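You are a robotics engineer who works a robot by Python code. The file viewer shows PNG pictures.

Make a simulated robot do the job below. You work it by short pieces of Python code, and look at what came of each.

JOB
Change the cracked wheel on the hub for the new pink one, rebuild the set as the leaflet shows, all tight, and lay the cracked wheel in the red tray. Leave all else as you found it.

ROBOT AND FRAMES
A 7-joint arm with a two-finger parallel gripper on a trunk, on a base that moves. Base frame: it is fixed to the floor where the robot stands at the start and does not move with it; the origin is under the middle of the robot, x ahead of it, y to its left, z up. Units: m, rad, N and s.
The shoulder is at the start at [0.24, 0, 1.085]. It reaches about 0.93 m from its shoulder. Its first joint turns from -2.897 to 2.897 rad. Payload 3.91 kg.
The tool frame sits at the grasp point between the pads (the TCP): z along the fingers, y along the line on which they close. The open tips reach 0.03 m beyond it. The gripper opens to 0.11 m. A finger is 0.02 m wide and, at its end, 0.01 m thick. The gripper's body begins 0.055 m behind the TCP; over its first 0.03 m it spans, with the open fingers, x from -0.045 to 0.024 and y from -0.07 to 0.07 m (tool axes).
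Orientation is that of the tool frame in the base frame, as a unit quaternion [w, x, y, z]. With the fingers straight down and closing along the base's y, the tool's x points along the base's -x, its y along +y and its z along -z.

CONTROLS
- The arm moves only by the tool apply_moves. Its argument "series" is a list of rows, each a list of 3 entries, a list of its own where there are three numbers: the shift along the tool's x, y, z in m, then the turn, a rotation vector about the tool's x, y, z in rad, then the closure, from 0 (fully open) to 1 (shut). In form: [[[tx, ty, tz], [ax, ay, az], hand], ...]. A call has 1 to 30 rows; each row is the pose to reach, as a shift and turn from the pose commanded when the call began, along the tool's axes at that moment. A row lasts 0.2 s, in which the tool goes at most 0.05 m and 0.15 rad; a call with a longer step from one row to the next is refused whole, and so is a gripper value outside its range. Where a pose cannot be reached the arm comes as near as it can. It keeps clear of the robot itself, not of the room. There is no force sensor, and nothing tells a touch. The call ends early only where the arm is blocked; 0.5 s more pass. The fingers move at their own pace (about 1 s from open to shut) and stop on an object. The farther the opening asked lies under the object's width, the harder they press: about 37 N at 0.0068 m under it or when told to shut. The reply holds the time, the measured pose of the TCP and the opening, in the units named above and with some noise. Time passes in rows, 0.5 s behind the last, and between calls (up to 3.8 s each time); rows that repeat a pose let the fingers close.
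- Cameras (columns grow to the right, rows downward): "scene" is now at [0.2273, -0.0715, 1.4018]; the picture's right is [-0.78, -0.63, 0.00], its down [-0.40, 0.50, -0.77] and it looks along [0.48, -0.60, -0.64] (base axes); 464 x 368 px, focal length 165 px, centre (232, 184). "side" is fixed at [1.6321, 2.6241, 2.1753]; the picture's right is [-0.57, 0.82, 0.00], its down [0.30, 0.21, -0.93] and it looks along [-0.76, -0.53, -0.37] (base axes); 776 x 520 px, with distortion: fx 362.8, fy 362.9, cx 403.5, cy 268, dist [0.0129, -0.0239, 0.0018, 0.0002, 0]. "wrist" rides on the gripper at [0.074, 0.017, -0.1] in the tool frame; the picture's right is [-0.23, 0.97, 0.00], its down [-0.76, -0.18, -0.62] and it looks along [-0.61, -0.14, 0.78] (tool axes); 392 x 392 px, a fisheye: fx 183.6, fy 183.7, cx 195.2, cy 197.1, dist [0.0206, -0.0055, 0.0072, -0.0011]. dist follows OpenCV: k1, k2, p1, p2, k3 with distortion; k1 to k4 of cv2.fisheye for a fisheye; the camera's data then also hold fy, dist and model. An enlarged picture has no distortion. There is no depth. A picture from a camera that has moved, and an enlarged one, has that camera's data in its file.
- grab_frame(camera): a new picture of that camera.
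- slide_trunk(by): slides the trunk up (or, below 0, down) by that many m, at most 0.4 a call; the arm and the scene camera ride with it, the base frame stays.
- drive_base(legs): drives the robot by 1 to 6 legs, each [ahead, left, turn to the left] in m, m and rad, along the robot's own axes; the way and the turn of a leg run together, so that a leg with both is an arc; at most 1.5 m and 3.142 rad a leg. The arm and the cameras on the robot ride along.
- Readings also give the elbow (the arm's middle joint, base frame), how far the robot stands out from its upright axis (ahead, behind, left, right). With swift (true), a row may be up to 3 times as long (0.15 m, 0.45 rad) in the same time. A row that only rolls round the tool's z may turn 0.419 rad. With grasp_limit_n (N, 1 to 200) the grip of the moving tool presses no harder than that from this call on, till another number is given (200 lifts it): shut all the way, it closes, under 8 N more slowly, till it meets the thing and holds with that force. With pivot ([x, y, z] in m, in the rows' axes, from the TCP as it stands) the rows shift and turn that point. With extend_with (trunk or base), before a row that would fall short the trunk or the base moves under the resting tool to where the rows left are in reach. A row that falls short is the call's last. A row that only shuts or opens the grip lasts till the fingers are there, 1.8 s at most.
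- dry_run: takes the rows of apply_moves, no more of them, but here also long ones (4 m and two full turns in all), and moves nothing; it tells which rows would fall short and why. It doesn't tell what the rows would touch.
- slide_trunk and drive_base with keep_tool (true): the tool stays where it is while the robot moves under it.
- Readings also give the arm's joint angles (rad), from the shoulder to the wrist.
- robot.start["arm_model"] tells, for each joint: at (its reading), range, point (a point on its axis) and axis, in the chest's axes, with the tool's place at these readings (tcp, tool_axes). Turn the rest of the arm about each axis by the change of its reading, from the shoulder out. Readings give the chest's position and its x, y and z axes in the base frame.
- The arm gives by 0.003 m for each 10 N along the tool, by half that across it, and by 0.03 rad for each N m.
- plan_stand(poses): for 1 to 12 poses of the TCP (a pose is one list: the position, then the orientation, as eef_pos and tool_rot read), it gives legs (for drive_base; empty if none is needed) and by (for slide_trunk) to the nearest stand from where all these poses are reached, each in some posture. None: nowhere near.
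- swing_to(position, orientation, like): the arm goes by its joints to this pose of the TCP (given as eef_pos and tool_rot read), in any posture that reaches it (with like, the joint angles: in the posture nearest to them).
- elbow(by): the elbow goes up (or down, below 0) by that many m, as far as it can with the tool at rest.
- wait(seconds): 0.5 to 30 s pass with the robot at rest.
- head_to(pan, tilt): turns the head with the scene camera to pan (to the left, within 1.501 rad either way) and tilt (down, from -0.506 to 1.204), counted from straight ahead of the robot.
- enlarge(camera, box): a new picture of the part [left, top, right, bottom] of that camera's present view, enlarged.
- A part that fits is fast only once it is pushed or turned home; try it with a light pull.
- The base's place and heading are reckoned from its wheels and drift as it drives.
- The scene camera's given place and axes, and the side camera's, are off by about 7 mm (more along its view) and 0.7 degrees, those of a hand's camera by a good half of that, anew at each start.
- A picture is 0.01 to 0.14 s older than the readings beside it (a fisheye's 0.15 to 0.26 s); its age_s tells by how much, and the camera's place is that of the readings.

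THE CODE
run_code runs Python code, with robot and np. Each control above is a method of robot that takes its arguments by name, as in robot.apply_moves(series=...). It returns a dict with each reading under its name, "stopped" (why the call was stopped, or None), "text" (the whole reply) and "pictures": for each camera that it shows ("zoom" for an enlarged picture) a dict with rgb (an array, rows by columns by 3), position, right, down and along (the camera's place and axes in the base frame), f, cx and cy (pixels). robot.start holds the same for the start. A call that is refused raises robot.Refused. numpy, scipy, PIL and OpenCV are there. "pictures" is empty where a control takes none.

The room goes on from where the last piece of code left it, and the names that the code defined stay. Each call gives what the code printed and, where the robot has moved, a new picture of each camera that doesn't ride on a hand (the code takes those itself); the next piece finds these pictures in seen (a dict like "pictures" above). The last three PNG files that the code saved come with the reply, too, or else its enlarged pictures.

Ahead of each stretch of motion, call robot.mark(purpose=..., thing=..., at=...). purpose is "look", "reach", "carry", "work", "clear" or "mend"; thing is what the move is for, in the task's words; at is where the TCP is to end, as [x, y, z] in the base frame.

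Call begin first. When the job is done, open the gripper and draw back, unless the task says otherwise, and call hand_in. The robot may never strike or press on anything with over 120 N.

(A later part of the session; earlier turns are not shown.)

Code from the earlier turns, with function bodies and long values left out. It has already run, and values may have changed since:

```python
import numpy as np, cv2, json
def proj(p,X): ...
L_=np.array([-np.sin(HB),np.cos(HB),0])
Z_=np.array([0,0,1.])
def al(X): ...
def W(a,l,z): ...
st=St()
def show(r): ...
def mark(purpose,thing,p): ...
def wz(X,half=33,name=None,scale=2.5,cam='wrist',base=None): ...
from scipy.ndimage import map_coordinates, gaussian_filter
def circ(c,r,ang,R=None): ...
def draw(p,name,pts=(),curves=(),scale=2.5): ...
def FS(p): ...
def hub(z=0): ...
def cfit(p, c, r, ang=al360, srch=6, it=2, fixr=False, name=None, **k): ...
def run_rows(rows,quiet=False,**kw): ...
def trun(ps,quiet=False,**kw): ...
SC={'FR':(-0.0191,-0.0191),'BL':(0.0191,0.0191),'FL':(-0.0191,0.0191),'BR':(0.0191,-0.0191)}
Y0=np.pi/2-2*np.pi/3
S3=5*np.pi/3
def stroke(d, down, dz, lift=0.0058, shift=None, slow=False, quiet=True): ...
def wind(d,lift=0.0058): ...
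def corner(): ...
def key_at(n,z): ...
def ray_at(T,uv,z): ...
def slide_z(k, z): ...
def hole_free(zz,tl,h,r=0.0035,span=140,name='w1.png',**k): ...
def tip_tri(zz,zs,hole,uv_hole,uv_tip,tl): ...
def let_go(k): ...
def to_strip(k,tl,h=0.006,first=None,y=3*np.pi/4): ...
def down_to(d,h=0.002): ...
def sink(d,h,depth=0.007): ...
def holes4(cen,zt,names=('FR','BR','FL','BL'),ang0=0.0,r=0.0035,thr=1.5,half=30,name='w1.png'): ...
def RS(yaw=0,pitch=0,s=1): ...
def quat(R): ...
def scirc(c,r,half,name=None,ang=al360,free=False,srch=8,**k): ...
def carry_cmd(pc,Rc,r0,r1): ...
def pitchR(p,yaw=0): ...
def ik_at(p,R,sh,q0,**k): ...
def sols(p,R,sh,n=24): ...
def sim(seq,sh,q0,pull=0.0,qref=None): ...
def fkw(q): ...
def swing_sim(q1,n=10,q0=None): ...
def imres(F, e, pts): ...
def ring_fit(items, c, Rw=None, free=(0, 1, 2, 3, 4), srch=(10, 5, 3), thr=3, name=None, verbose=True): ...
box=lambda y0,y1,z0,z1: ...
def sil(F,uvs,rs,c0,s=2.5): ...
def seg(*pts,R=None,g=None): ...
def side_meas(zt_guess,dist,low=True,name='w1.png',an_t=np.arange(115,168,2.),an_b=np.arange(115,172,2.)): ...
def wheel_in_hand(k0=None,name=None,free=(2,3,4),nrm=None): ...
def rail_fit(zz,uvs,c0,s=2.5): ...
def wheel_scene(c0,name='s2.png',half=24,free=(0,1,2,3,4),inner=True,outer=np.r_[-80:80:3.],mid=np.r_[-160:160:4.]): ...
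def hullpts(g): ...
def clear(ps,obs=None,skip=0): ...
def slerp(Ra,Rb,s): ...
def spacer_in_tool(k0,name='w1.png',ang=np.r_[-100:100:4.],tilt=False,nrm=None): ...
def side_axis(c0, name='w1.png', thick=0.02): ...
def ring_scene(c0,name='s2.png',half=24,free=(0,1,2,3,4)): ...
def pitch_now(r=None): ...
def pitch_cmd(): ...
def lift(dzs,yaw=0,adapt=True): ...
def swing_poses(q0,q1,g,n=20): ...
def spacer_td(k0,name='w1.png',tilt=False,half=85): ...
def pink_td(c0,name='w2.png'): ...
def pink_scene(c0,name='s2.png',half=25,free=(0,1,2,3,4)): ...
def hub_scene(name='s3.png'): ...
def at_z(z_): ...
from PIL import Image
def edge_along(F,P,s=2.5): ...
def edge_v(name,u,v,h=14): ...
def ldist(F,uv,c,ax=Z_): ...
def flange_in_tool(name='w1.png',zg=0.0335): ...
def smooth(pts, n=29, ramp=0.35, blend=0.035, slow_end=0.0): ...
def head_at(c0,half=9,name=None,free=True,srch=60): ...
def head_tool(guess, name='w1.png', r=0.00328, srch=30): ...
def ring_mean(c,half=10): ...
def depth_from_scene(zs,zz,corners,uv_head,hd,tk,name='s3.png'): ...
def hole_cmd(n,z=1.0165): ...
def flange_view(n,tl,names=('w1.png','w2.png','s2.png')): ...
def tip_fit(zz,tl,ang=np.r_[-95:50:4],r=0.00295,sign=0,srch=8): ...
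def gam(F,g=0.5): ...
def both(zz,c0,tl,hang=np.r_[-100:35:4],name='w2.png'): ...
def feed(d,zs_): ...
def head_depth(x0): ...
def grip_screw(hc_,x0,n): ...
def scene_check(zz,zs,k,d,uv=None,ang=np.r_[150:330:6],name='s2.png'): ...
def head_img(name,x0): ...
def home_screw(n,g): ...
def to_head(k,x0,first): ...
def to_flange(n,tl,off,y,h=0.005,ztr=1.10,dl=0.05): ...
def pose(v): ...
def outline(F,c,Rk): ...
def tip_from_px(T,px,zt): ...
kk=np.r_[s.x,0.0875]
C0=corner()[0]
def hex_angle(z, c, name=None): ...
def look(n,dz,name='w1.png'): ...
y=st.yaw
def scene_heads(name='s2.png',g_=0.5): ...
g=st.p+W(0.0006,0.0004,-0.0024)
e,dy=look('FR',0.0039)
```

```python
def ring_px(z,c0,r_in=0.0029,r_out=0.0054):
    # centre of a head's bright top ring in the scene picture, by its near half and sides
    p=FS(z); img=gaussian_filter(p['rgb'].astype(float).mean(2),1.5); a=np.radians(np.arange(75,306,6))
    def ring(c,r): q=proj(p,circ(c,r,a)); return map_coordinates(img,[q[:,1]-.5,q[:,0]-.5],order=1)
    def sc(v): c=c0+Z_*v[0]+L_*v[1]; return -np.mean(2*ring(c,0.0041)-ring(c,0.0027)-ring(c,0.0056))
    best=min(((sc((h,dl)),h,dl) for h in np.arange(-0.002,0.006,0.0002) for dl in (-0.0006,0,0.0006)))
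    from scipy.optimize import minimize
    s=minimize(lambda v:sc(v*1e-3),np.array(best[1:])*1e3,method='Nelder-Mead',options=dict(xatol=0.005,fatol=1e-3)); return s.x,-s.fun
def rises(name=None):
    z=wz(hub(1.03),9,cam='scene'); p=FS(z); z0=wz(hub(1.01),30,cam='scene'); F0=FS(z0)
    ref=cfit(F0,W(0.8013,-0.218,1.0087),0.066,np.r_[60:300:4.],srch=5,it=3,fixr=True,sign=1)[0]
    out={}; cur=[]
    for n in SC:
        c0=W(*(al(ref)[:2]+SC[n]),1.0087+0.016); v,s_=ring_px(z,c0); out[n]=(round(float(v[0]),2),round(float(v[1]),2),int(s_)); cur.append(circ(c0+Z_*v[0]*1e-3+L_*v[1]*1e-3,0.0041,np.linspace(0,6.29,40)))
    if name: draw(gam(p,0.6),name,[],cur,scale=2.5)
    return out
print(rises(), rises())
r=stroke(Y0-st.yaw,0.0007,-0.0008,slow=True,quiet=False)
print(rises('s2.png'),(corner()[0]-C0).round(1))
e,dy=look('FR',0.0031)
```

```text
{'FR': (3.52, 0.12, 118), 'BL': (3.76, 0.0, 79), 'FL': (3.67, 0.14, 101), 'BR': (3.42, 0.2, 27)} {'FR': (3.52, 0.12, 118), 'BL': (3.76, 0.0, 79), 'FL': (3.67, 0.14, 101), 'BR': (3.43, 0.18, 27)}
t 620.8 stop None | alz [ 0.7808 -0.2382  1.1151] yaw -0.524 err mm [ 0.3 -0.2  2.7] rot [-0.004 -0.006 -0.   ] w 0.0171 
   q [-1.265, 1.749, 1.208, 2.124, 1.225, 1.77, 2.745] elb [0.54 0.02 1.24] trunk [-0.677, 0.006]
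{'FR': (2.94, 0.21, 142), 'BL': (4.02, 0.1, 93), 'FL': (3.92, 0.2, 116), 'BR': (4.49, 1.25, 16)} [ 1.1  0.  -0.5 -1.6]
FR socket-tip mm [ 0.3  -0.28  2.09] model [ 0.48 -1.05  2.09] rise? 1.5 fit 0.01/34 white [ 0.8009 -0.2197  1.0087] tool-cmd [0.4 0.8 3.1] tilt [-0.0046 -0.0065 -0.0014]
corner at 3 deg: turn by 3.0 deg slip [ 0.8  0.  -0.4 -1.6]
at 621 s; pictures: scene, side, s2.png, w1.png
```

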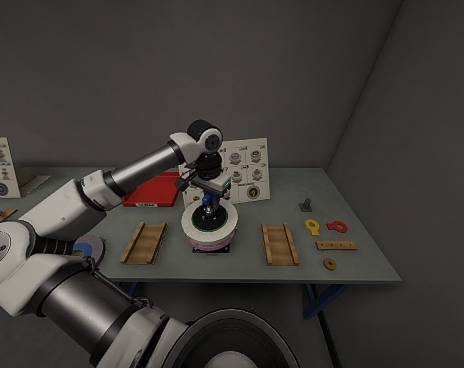

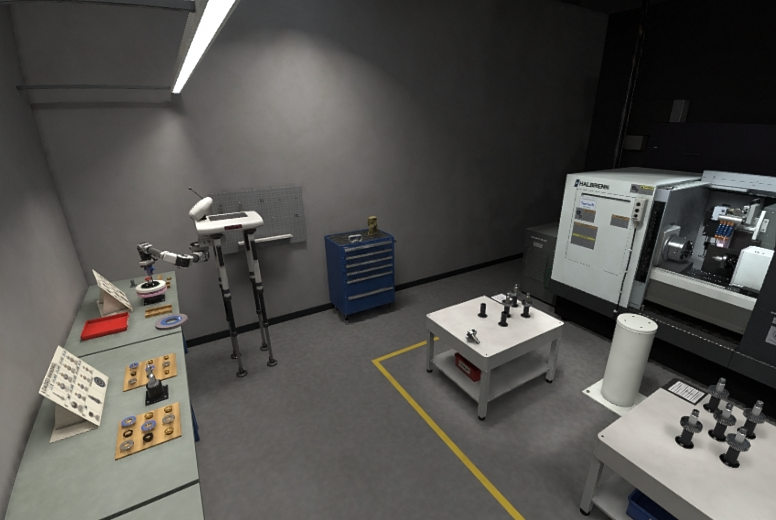

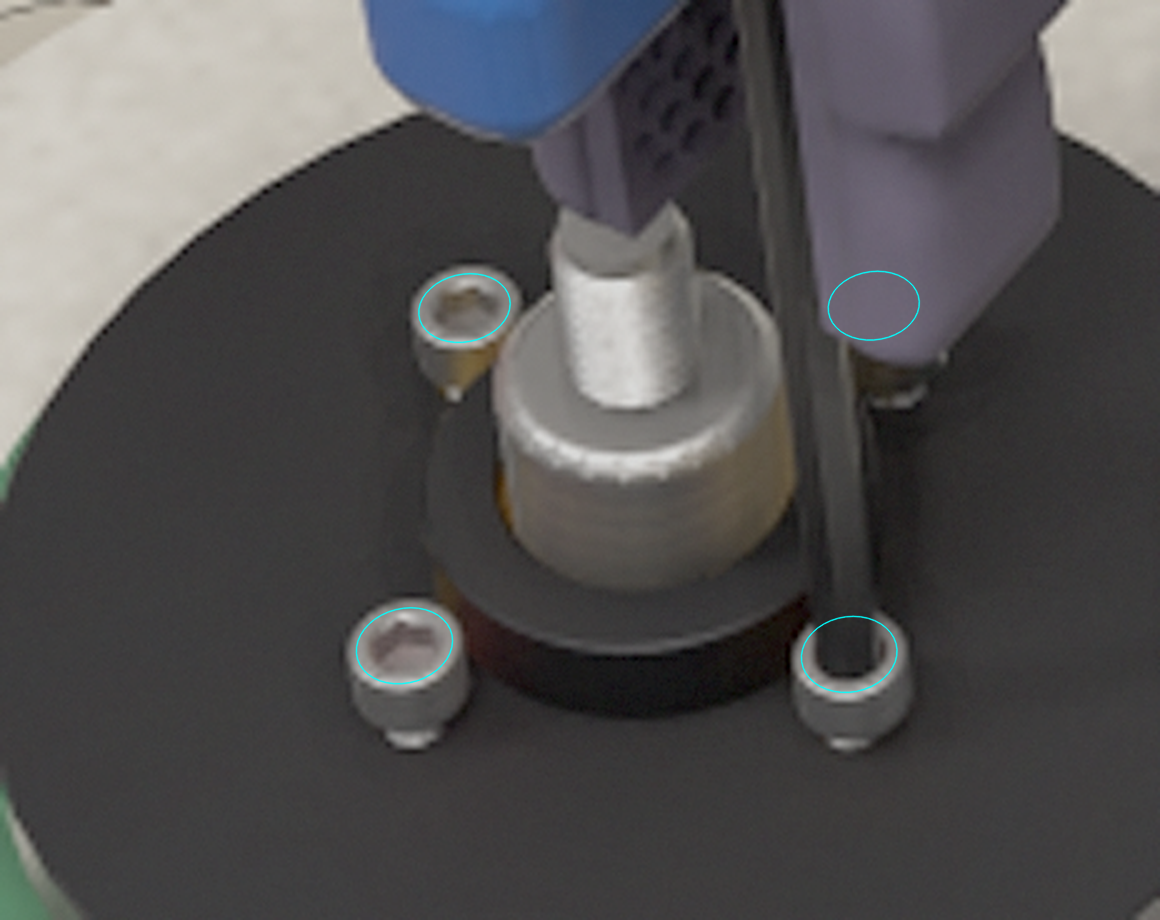

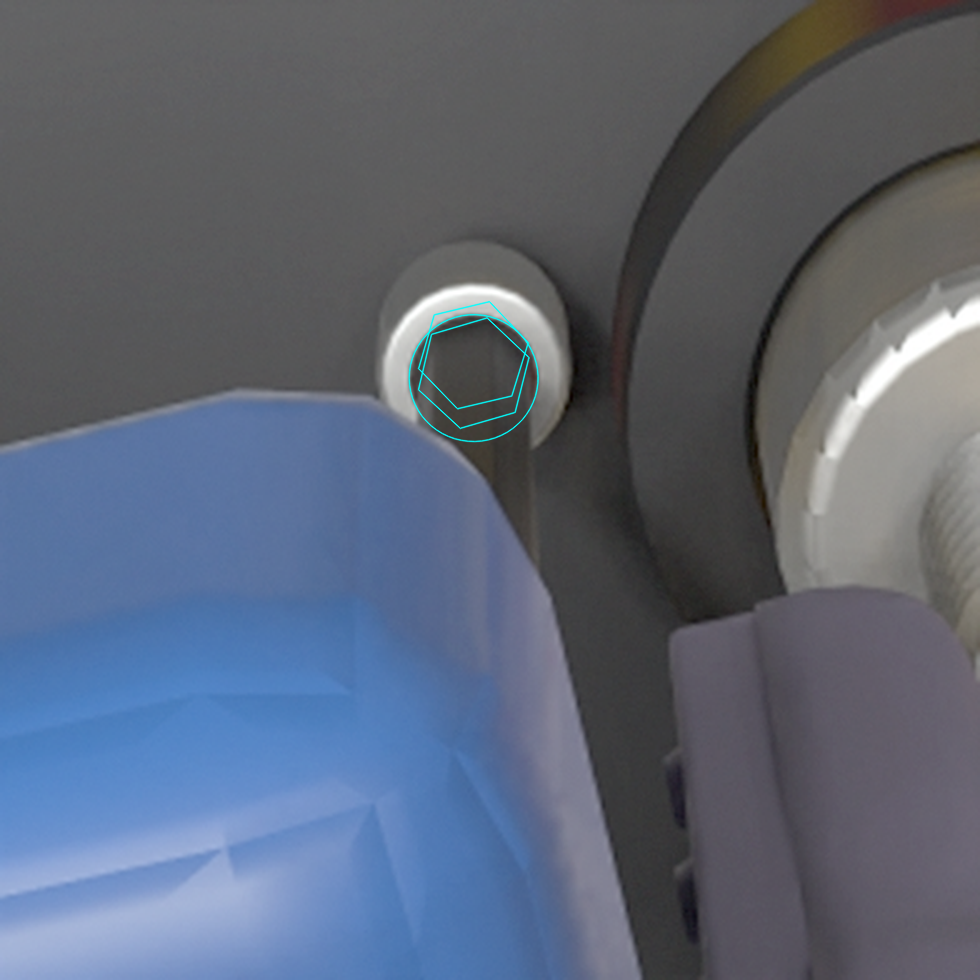

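```python
import inspect
mark('work','socket screw',st.p)
r=wind(S3,0.0068); show(r)
e,dy=look('FR',0.0031)
print(st.p[2], rises('s1.png'))
```

```text
t 624.8 stop None | alz [ 0.7794 -0.238   1.1215] yaw -1.569 err mm [-1.1 -0.   2.3] rot [-0.001 -0.002  0.002] w 0.0171 
   q [-1.323, 1.925, 1.29, 2.121, 1.127, 1.609, -2.423] elb [0.52 0.01 1.3 ] trunk [-0.677, 0.006]
FR socket-tip mm [-0.17 -0.85 -3.81] model [-1.   -1.31 -3.81] rise? 1.5 fit 0.02/33 white [ 0.7993 -0.2205  1.01  ] tool-cmd [ 0.6 -0.   3.5] tilt [-0.0034 -0.0032  0.0007]
corner at 7 deg: turn by 7.0 deg slip [-0.1 -0.2 -0.4 -2.7]
1.1192000000000002 {'FR': (2.79, 0.21, 103), 'BL': (3.79, 0.14, 76), 'FL': (3.74, 0.22, 99), 'BR': (3.62, 0.21, 43)}
at 625 s; pictures: scene, side, w1.png, s1.png
```

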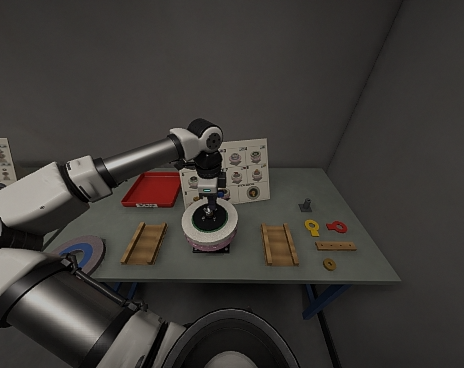

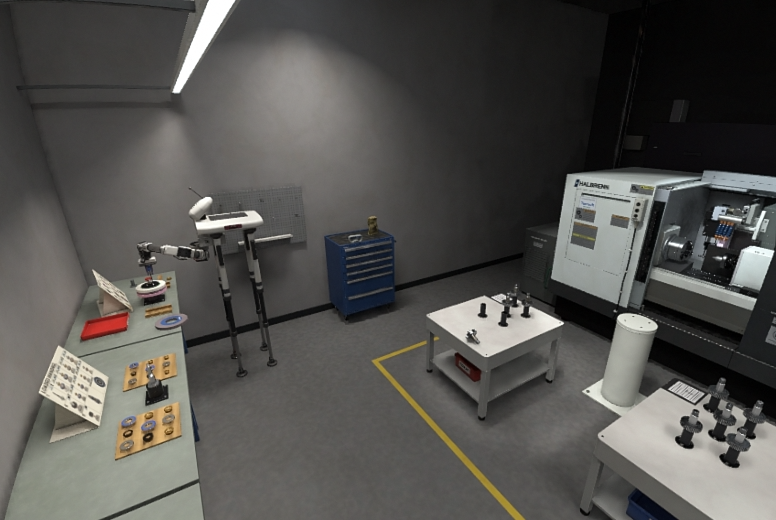

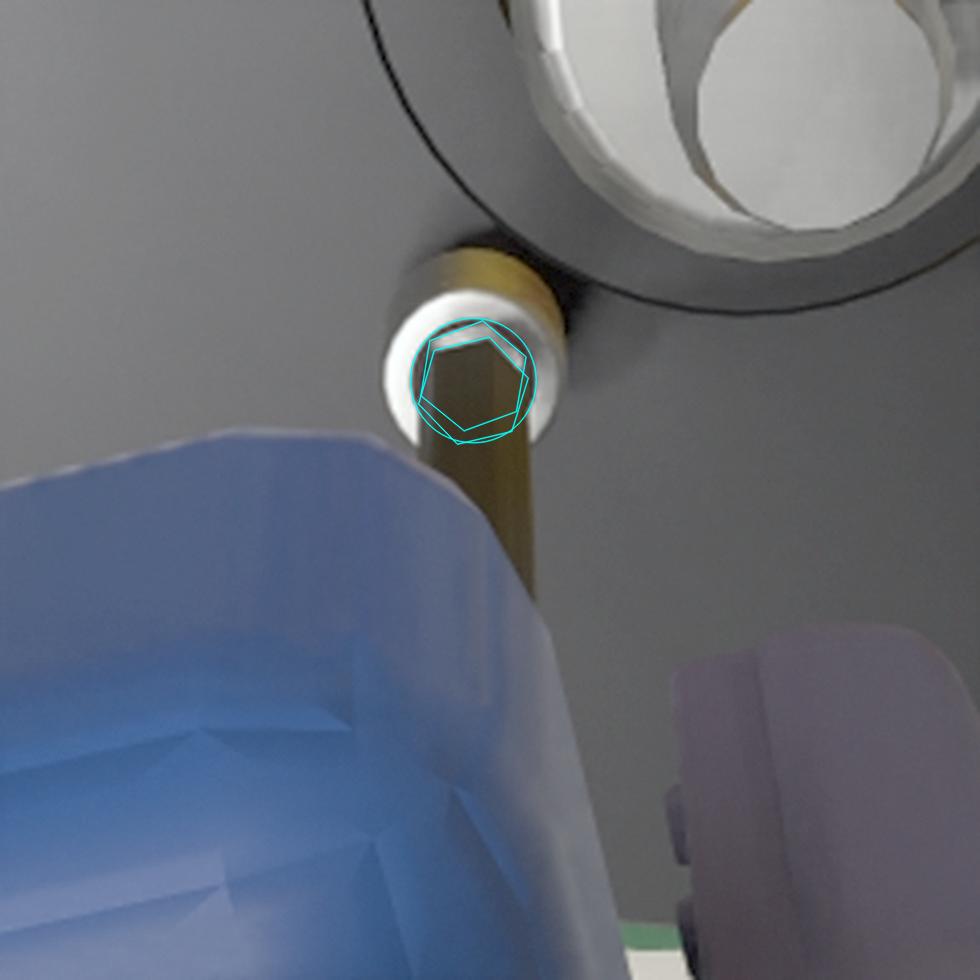

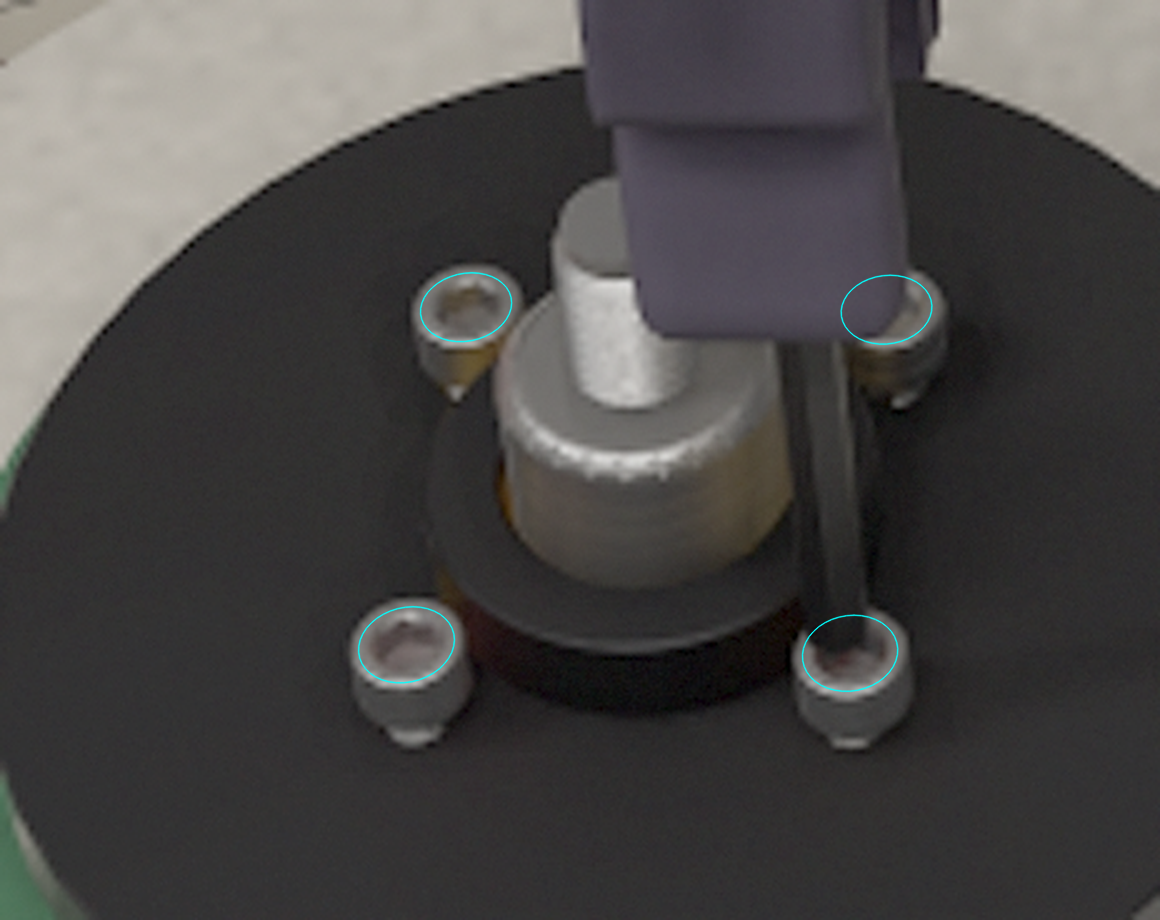

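```python
e,dy=look('FR',0.0030)
e,dy=look('FR',0.0030)
```

```text
FR socket-tip mm [-0.79 -2.05 -3.91] model [-1.   -1.31 -3.91] rise? 4.7 fit 0.09/25 white [ 0.7993 -0.2205  1.01  ] tool-cmd [ 0.6 -0.   3.5] tilt [-0.0034 -0.0032  0.0007]
corner at 24 deg: turn by 24.0 deg slip [-0.1 -0.2 -0.3 -2.7]
FR socket-tip mm [-0.76 -2.08 -3.92] model [-1.   -1.3  -3.92] rise? 4.7 fit 0.06/23 white [ 0.7993 -0.2205  1.01  ] tool-cmd [ 0.6 -0.   3.5] tilt [-0.0034 -0.0032  0.0007]
corner at 18 deg: turn by 18.0 deg slip [-0.1 -0.2 -0.3 -2.5]
at 625 s; pictures: w1.png
```

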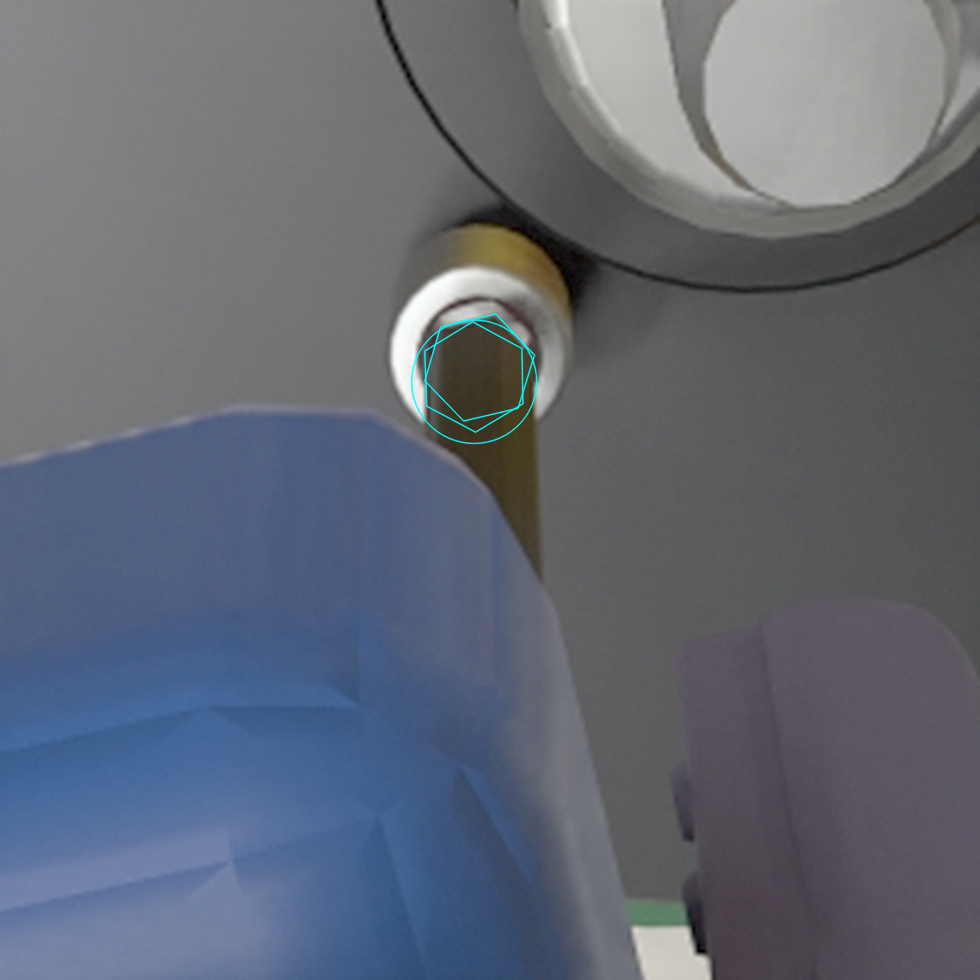

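```python
r=stroke(-S3,0.0068,-0.0008,shift=W(-0.0002,-0.0007,0)); show(r)
print(rises('s1.png'), (corner()[0]-C0).round(1))
```

```text
t 628.7 stop None | alz [ 0.7812 -0.2391  1.1153] yaw -0.526 err mm [ 0.9 -0.4  3.7] rot [-0.004 -0.004 -0.002] w 0.0171 
   q [-1.272, 1.77, 1.227, 2.124, 1.216, 1.745, 2.754] elb [0.53 0.02 1.25] trunk [-0.677, 0.006]
{'FR': (1.96, 0.12, 145), 'BL': (3.84, 0.0, 91), 'FL': (3.71, 0.13, 118), 'BR': (3.35, 0.98, 16)} [ 0.7  0.  -0.3 -1.2]
at 629 s; pictures: scene, side, s1.png
```

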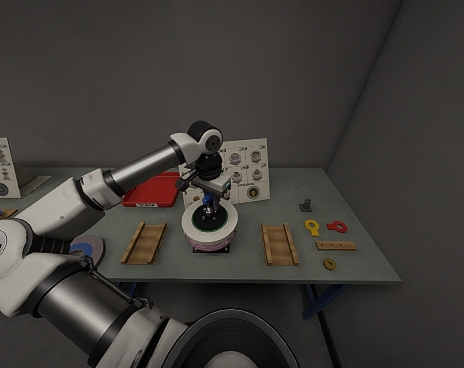

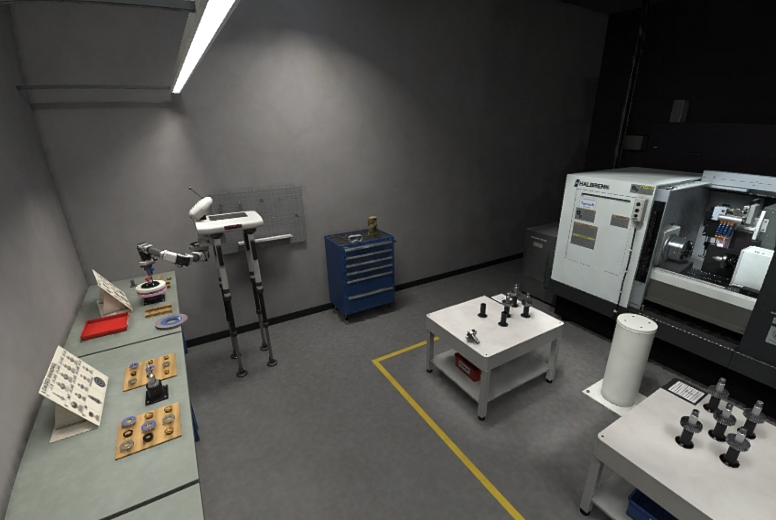

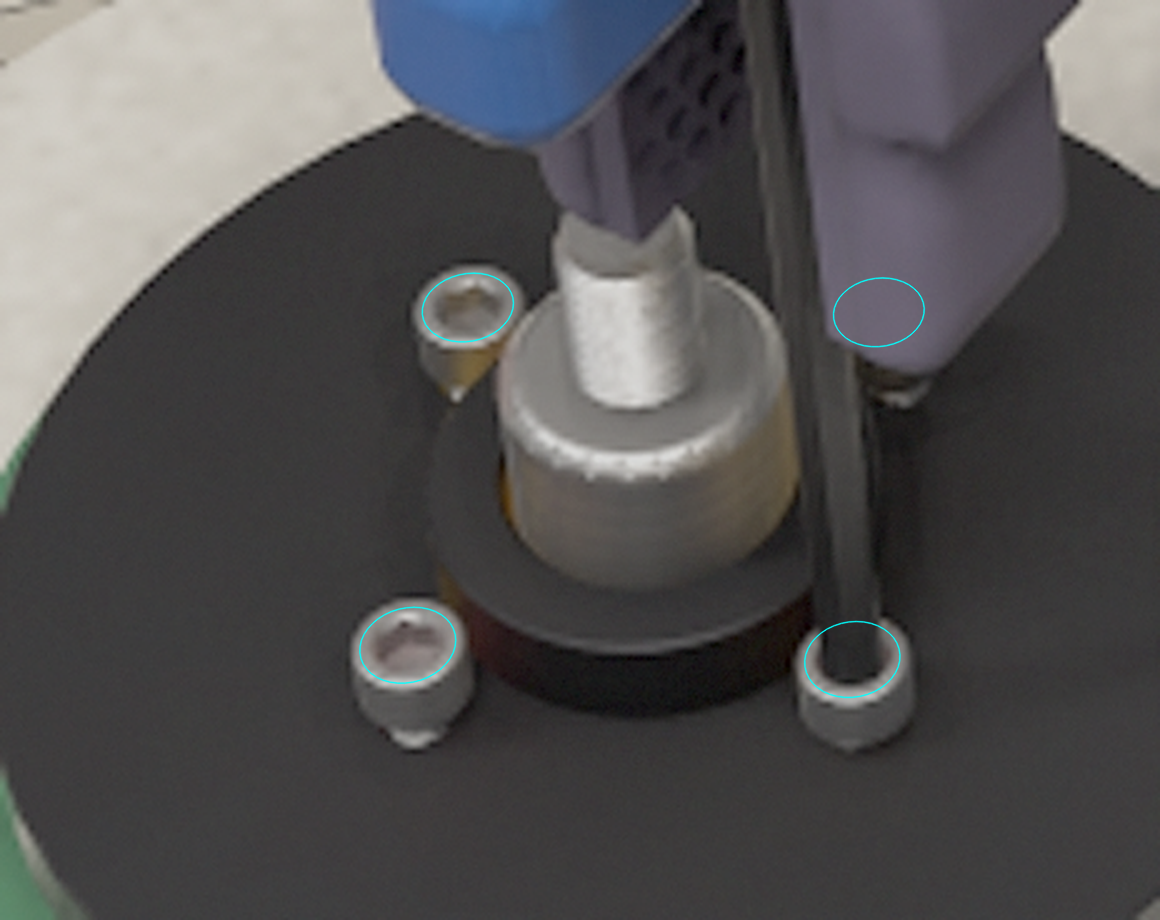

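```python
r=wind(S3,0.0062); show(r)
r=stroke(-S3,0.0060,-0.0008); show(r)
print(rises('s1.png'), (corner()[0]-C0).round(1))
```

```text
t 632.5 stop None | alz [ 0.7811 -0.2378  1.1192] yaw -1.573 err mm [0.8 0.9 1.4] rot [ 0.002 -0.004 -0.002] w 0.0171 
   q [-1.33, 1.957, 1.309, 2.119, 1.112, 1.578, -2.407] elb [0.52 0.01 1.31] trunk [-0.677, 0.006]
t 636.2 stop None | alz [ 0.779  -0.2379  1.1139] yaw -0.528 err mm [-1.3  0.8  2.9] rot [-0.002 -0.006 -0.005] w 0.0171 
   q [-1.264, 1.735, 1.211, 2.129, 1.237, 1.775, 2.744] elb [0.54 0.03 1.23] trunk [-0.677, 0.006]
{'FR': (1.13, 0.1, 144), 'BL': (3.79, 0.0, 91), 'FL': (3.7, 0.13, 120), 'BR': (1.56, 1.14, 17)} [ 0.9  0.2 -0.4 -0.7]
at 636 s; pictures: scene, side, s1.png
```

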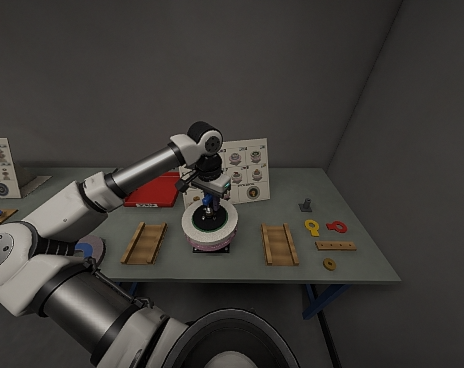

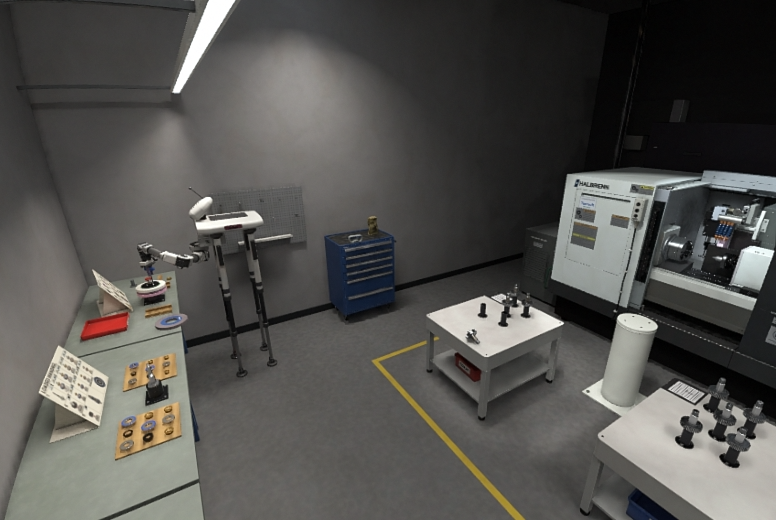

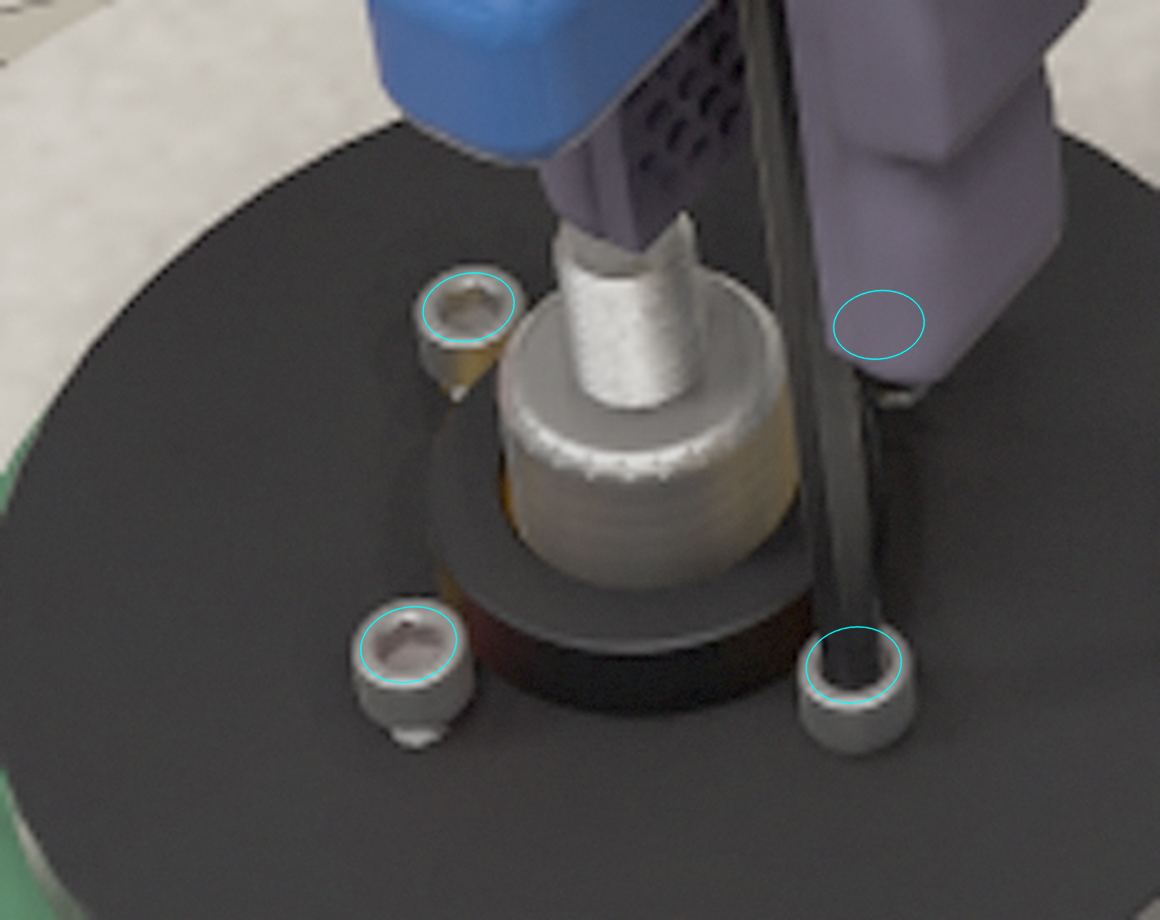

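```python
r=wind(S3,0.0060); assert not r['stopped']
r=stroke(-S3,0.0060,-0.0008); show(r); assert not r['stopped']
print(rises(), (corner()[0]-C0).round(1))
TURN={'FR':5.134+3*S3}; POS={'FR':st.p.copy()}
FRc=(0.7803,-0.2385)
def go_screw(n,yaw,zh,tgt=None,ztrav=1.126,way=None):
    d=yaw-st.yaw
    b=key_at(n,ztrav) if tgt is None else tgt*[1,1,0]+Z_*ztrav
    cen=W(FRc[0]+0.0191,FRc[1]+0.0191,ztrav); a=st.p*[1,1,0]+Z_*ztrav
    ta=np.arctan2(*(a-cen)[1::-1]); tb=np.arctan2(*(b-cen)[1::-1]); dt=(tb-ta+np.pi)%(2*np.pi)-np.pi
    if abs(dt)>2.5 and way is not None and np.sign(dt)!=way: dt+=way*2*np.pi
    ra,rb=np.linalg.norm(a-cen),np.linalg.norm(b-cen)
    ss=[0.12,0.4,0.7,0.92,1,1,1] if abs(dt)<2.5 else [0.08,0.26,0.48,0.7,0.87,0.97,1,1,1]
    k=len(ss); zz=[0]*(k-4)+[0.3,0.8,1,1]
    pts=[cen+(ra+(rb-ra)*s-0.002*np.sin(np.pi*s))*np.array([np.cos(ta+dt*s),np.sin(ta+dt*s),0])-Z_*(ztrav-zh)*z for s,z in zip(ss,zz)]
    slow=np.sign(d)*min(abs(d),0.143*(k-2.4)); fast=d-slow; ys=np.minimum(1,np.arange(1,k+1)/(k-2.4))
    lift=ztrav-st.p[2]; l0=min(lift,0.009)
    rows=[[[0,0,-0.003],[0,0,-0.015],1.0],[[0,0,-0.0065],[0,0,-0.02],1.0],[[0,0,-float(l0)],[0,0,-0.06],1.0]]
    n_=int(np.ceil((abs(fast)-0.06)/0.41))
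    rows+=[[[0,0,float(-(l0+(lift-l0)*(i+1)/n_))],[0,0,float(-(0.06+(fast-0.06)*(i+1)/n_))],1.0] for i in range(n_)]
    rows+=[[[float(v) for v in st.R.T@(p-st.p)],[0,0,float(-(fast+slow*y))],1.0] for p,y in zip(pts,ys)]
    r=run_rows(rows); assert not r['stopped']; st.yaw=yaw; return r
print(SC, al(key_at('FL',1.1)))
```

```text
t 644.0 stop None | alz [ 0.7787 -0.2384  1.1139] yaw -0.523 err mm [-1.6  0.3  3.7] rot [ 0.004 -0.004  0.001] w 0.0171 
   q [-1.271, 1.765, 1.23, 2.131, 1.225, 1.745, 2.747] elb [0.54 0.02 1.24] trunk [-0.677, 0.006]
{'FR': (0.41, 0.19, 145), 'BL': (3.93, 0.12, 90), 'FL': (3.84, 0.2, 118), 'BR': (0.57, 0.85, 16)} [ 1.   0.2 -0.2 -0.5]
{'FR': (-0.0191, -0.0191), 'BL': (0.0191, 0.0191), 'FL': (-0.0191, 0.0191), 'BR': (0.0191, -0.0191)} [ 0.7803 -0.2003  1.1   ]
at 644 s; pictures: scene, side, 1595_zoom.png, 1597_zoom.png, 1598_zoom.png
```

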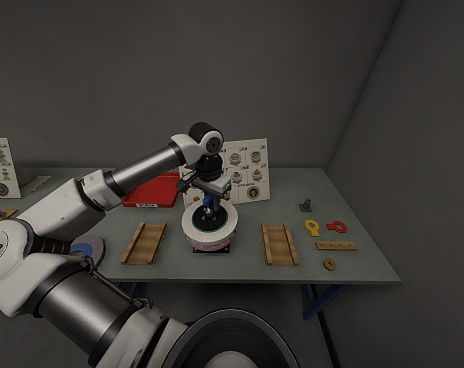

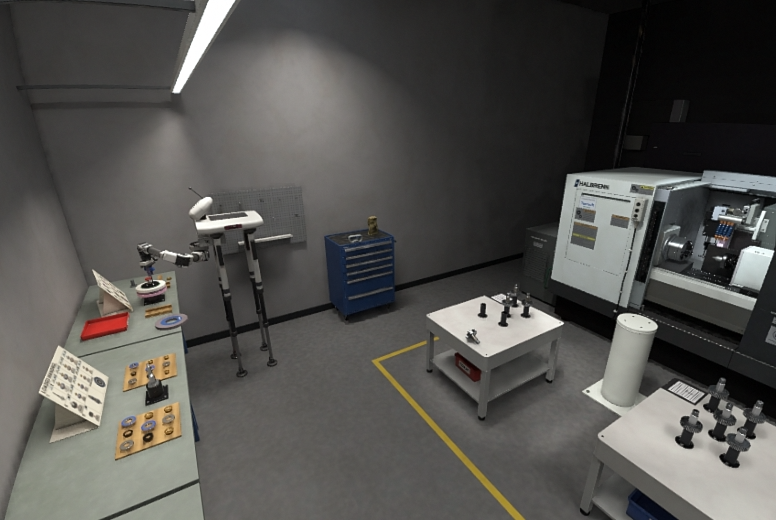

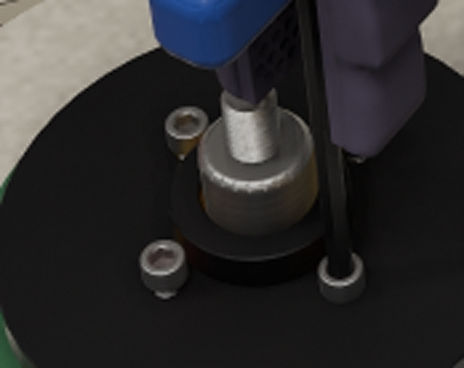

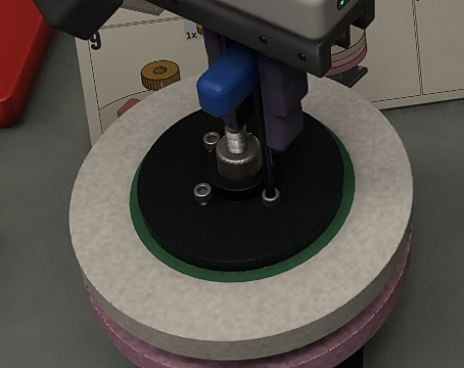

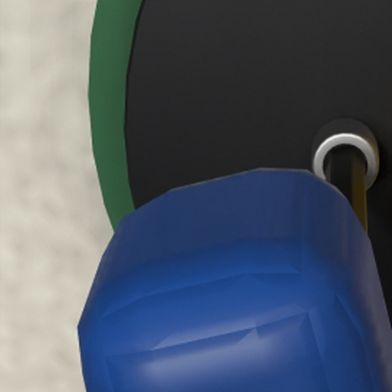

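```python
mark('work','socket screw',key_at('FL',1.1134))
r=go_screw('FL',5.15,1.1190)
e,dy=look('FL',0.0039)
print(rises('s1.png'))
```

```text
t 648.6 stop None | alz [ 0.7805 -0.2007  1.1189] yaw -1.129 err mm [ 0.2 -0.4 -0.1] rot [-0.001 -0.002  0.004] w 0.0171 
   q [-1.408, 1.943, 1.314, 2.096, 1.124, 1.592, -2.745] elb [0.49 0.02 1.3 ] trunk [-0.677, 0.006]
FL socket-tip mm [ 0.57 -0.93 -2.02] model [ 0.3  -0.87 -2.02] rise? 4.2 fit 0.01/34 white [ 0.8001 -0.221   1.0084] tool-cmd [ 0.4 -0.6  1.1] tilt [-0.0012 -0.002   0.0037]
corner at 21 deg: turn by -4.1 deg slip [ 0.3 -0.2  0.2 -1.1]
{'FR': (0.32, 0.21, 117), 'BL': (3.83, 0.32, 54), 'FL': (3.88, 0.22, 130), 'BR': (3.81, 0.05, 103)}
at 649 s; pictures: scene, side, w1.png, s1.png
```

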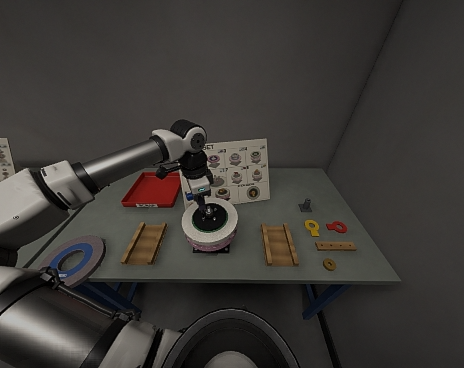

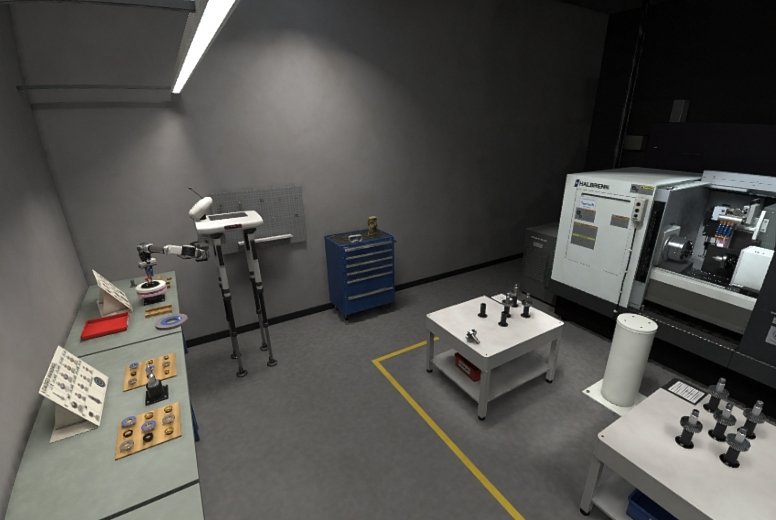

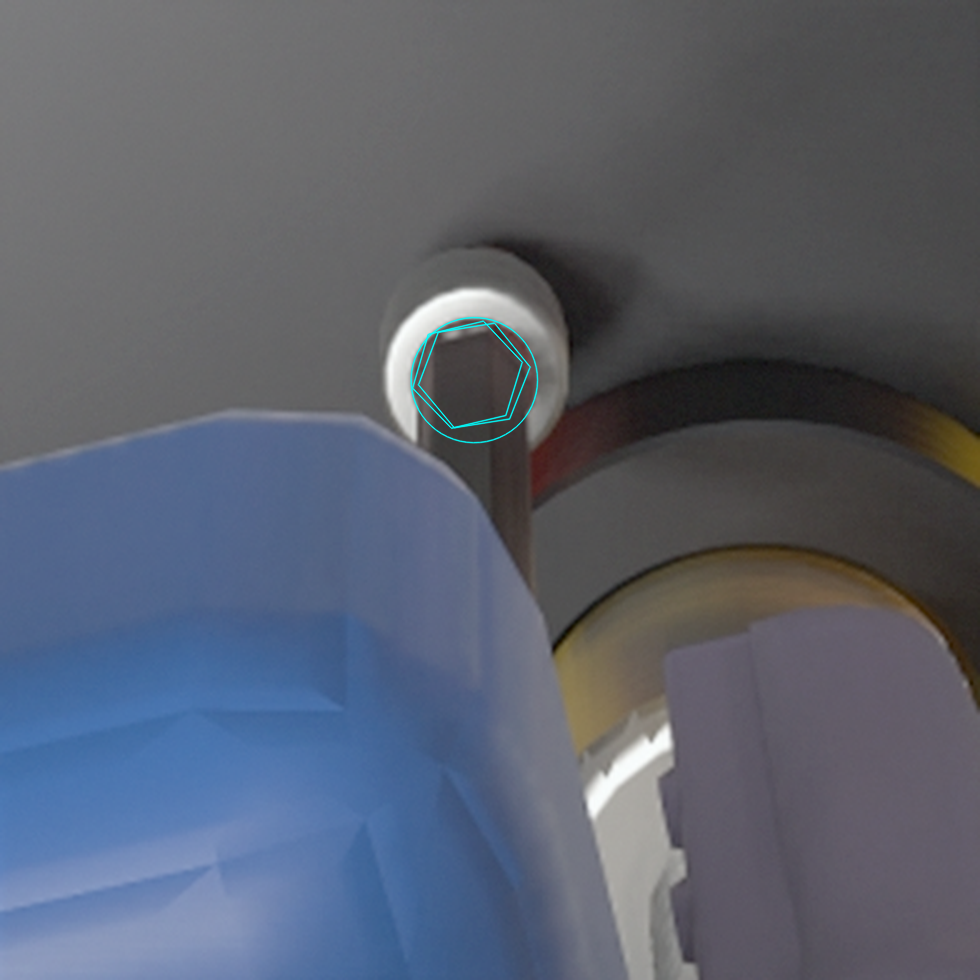

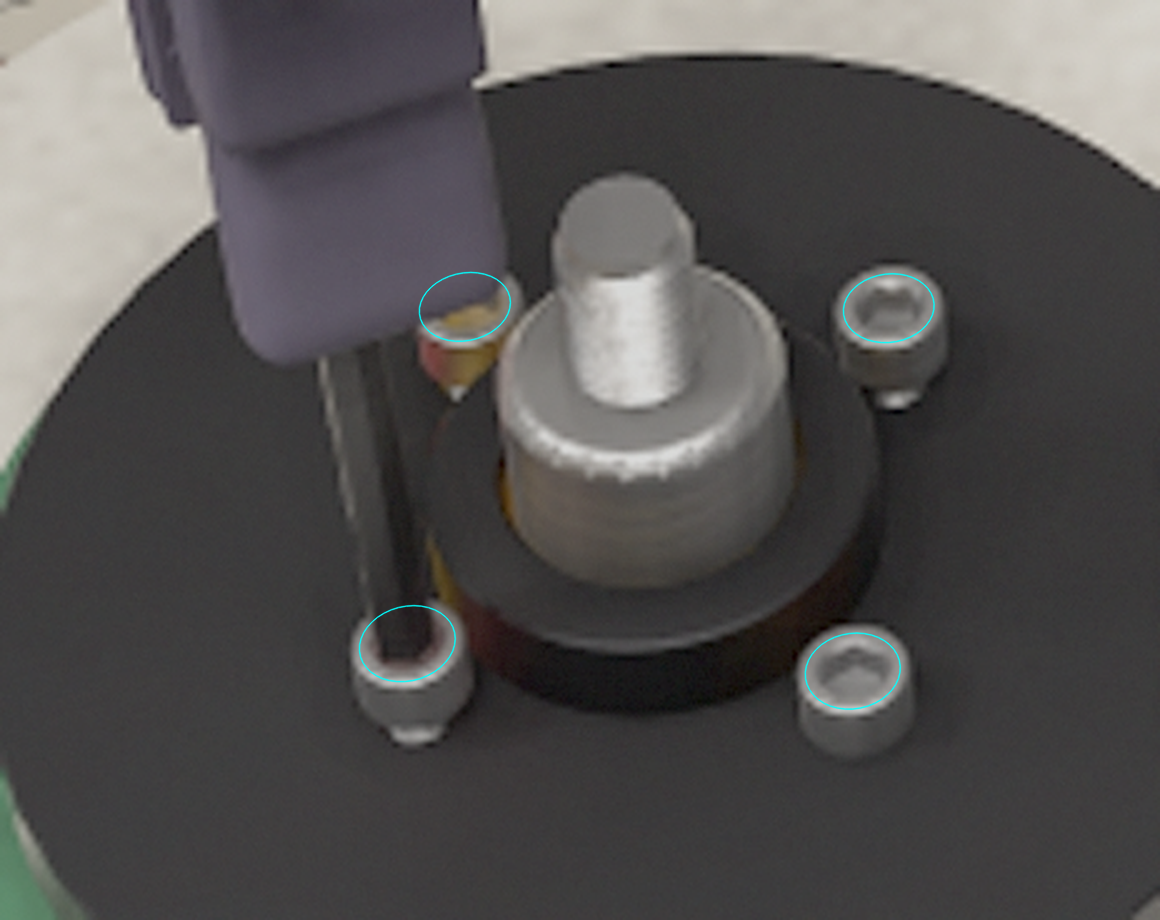

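```python
d=Y0-st.yaw
r=stroke(d,0.0053,-0.0009,shift=W(0.0004,-0.0008,0),slow=True); show(r)
TURN['FL']=-d
print(rises('s1.png'), (corner()[0]-C0).round(1))
```

```text
t 652.8 stop None | alz [ 0.778  -0.2013  1.1149] yaw -0.527 err mm [-2.7 -0.2  2.1] rot [-0.    -0.002 -0.004] w 0.0171 
   q [-1.346, 1.747, 1.222, 2.098, 1.237, 1.775, 2.855] elb [0.51 0.03 1.24] trunk [-0.677, 0.006]
{'FR': (0.36, 0.2, 120), 'BL': (3.96, 0.0, 17), 'FL': (3.07, 0.19, 146), 'BR': (3.8, 0.05, 106)} [ 0.8  0.2 -0.  -0.4]
at 653 s; pictures: scene, side, s1.png
```

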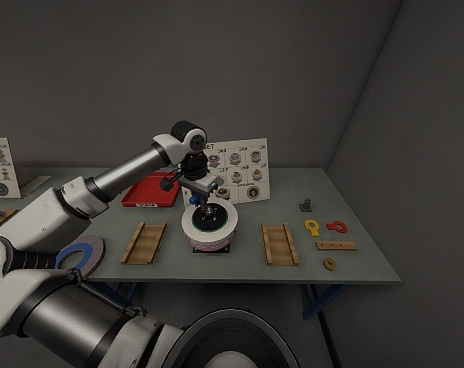

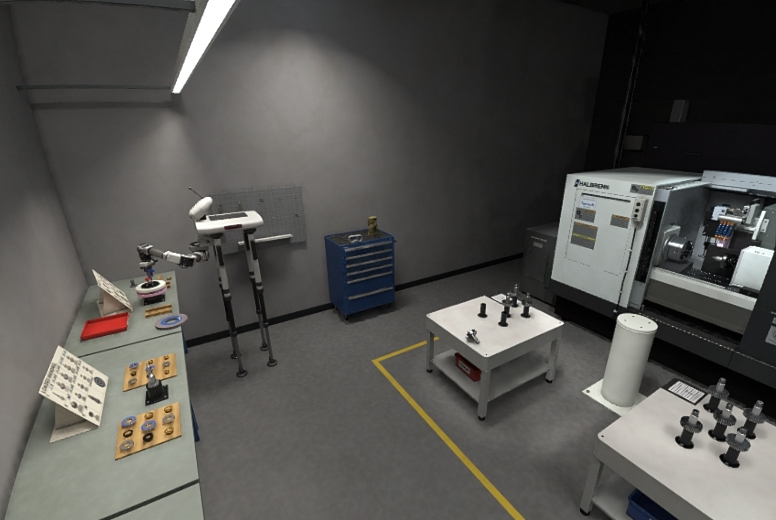

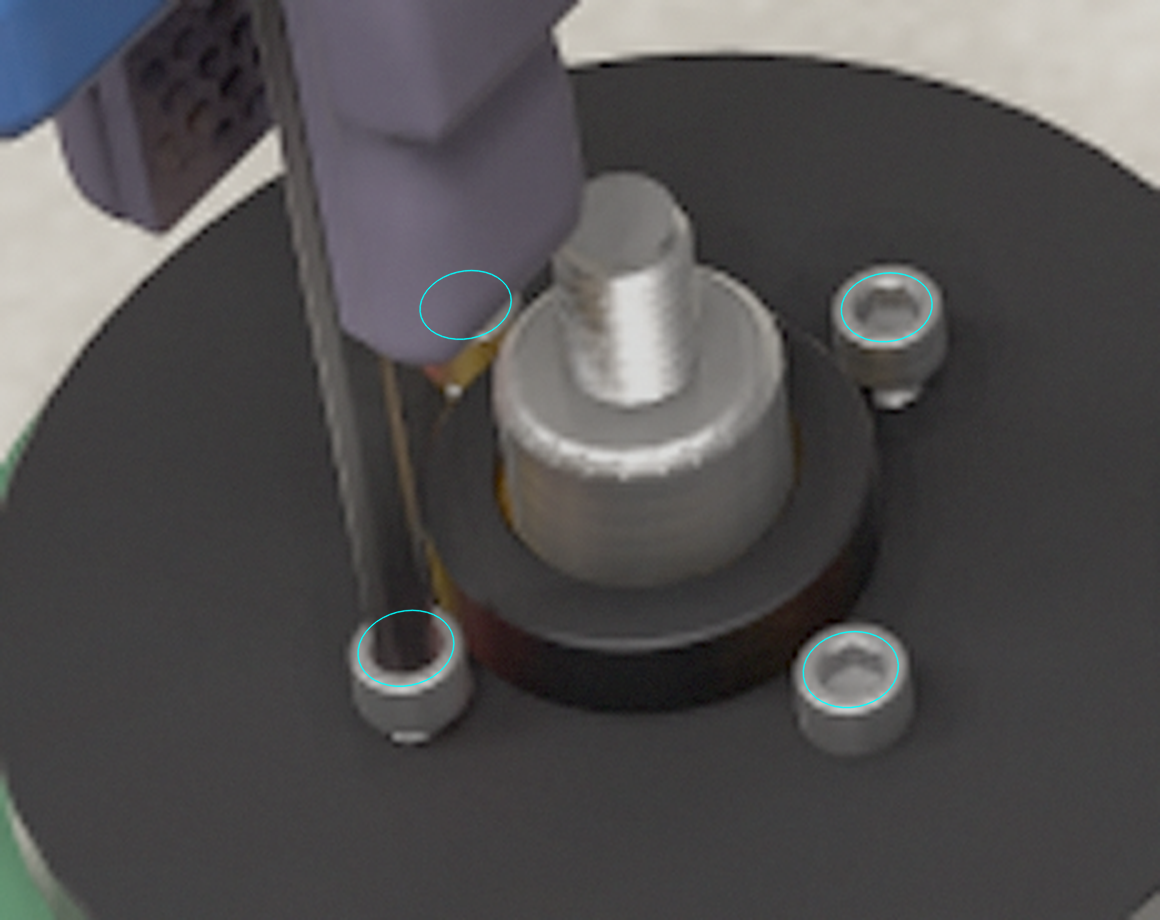

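```python
def run_down(n,k,prev,lift=0.0060,down=0.0060,extra=0):
    for i in range(k):
        r=wind(S3,lift); assert not r['stopped']
        r=stroke(-S3,down+(extra if i==0 else 0),-0.0008); show(r); assert not r['stopped']
        TURN[n]+=S3; ri=rises('s1.png'); sl=(corner()[0]-C0).round(1); print(ri,sl)
        POS[n]=st.p.copy()
        if prev is not None and (prev-ri[n][0]<0.5 or np.abs(sl).max()>5): print('check!'); return
        if prev is not None: prev=ri[n][0]
run_down('FL',3,3.07,extra=0.0004)
```

```text
t 660.3 stop None | alz [ 0.7798 -0.1997  1.1188] yaw -0.519 err mm [-0.9  1.4  7.2] rot [0.006 0.004 0.004] w 0.0172 
   q [-1.33, 1.723, 1.21, 2.094, 1.253, 1.806, 2.838] elb [0.52 0.03 1.23] trunk [-0.677, 0.006]
{'FR': (0.22, 0.11, 118), 'BL': (3.52, 0.49, 32), 'FL': (2.03, 0.12, 129), 'BR': (3.6, -0.05, 102)} [ 1.5  1.   0.6 -0.4]
t 668.2 stop None | alz [ 0.7798 -0.1995  1.1178] yaw -0.518 err mm [-0.9  1.6  7. ] rot [ 0.004 -0.004  0.005] w 0.0172 
   q [-1.344, 1.742, 1.222, 2.101, 1.244, 1.778, 2.843] elb [0.52 0.03 1.24] trunk [-0.677, 0.006]
{'FR': (0.22, 0.12, 121), 'BL': (3.63, 0.39, 29), 'FL': (1.13, 0.14, 126), 'BR': (3.7, -0.09, 105)} [ 1.5  1.   0.5 -0.2]
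t 676.0 stop None | alz [ 0.7804 -0.201   1.1164] yaw -0.517 err mm [-0.3  0.1  6.4] rot [0.014 0.005 0.007] w 0.0172 
   q [-1.337, 1.752, 1.225, 2.096, 1.241, 1.784, 2.838] elb [0.52 0.03 1.24] trunk [-0.677, 0.006]
{'FR': (0.13, 0.12, 121), 'BL': (3.46, 0.33, 22), 'FL': (0.29, 0.13, 120), 'BR': (3.6, -0.07, 103)} [2.2 2.  1.5 0. ]
at 676 s; pictures: scene, side, s1.png
```

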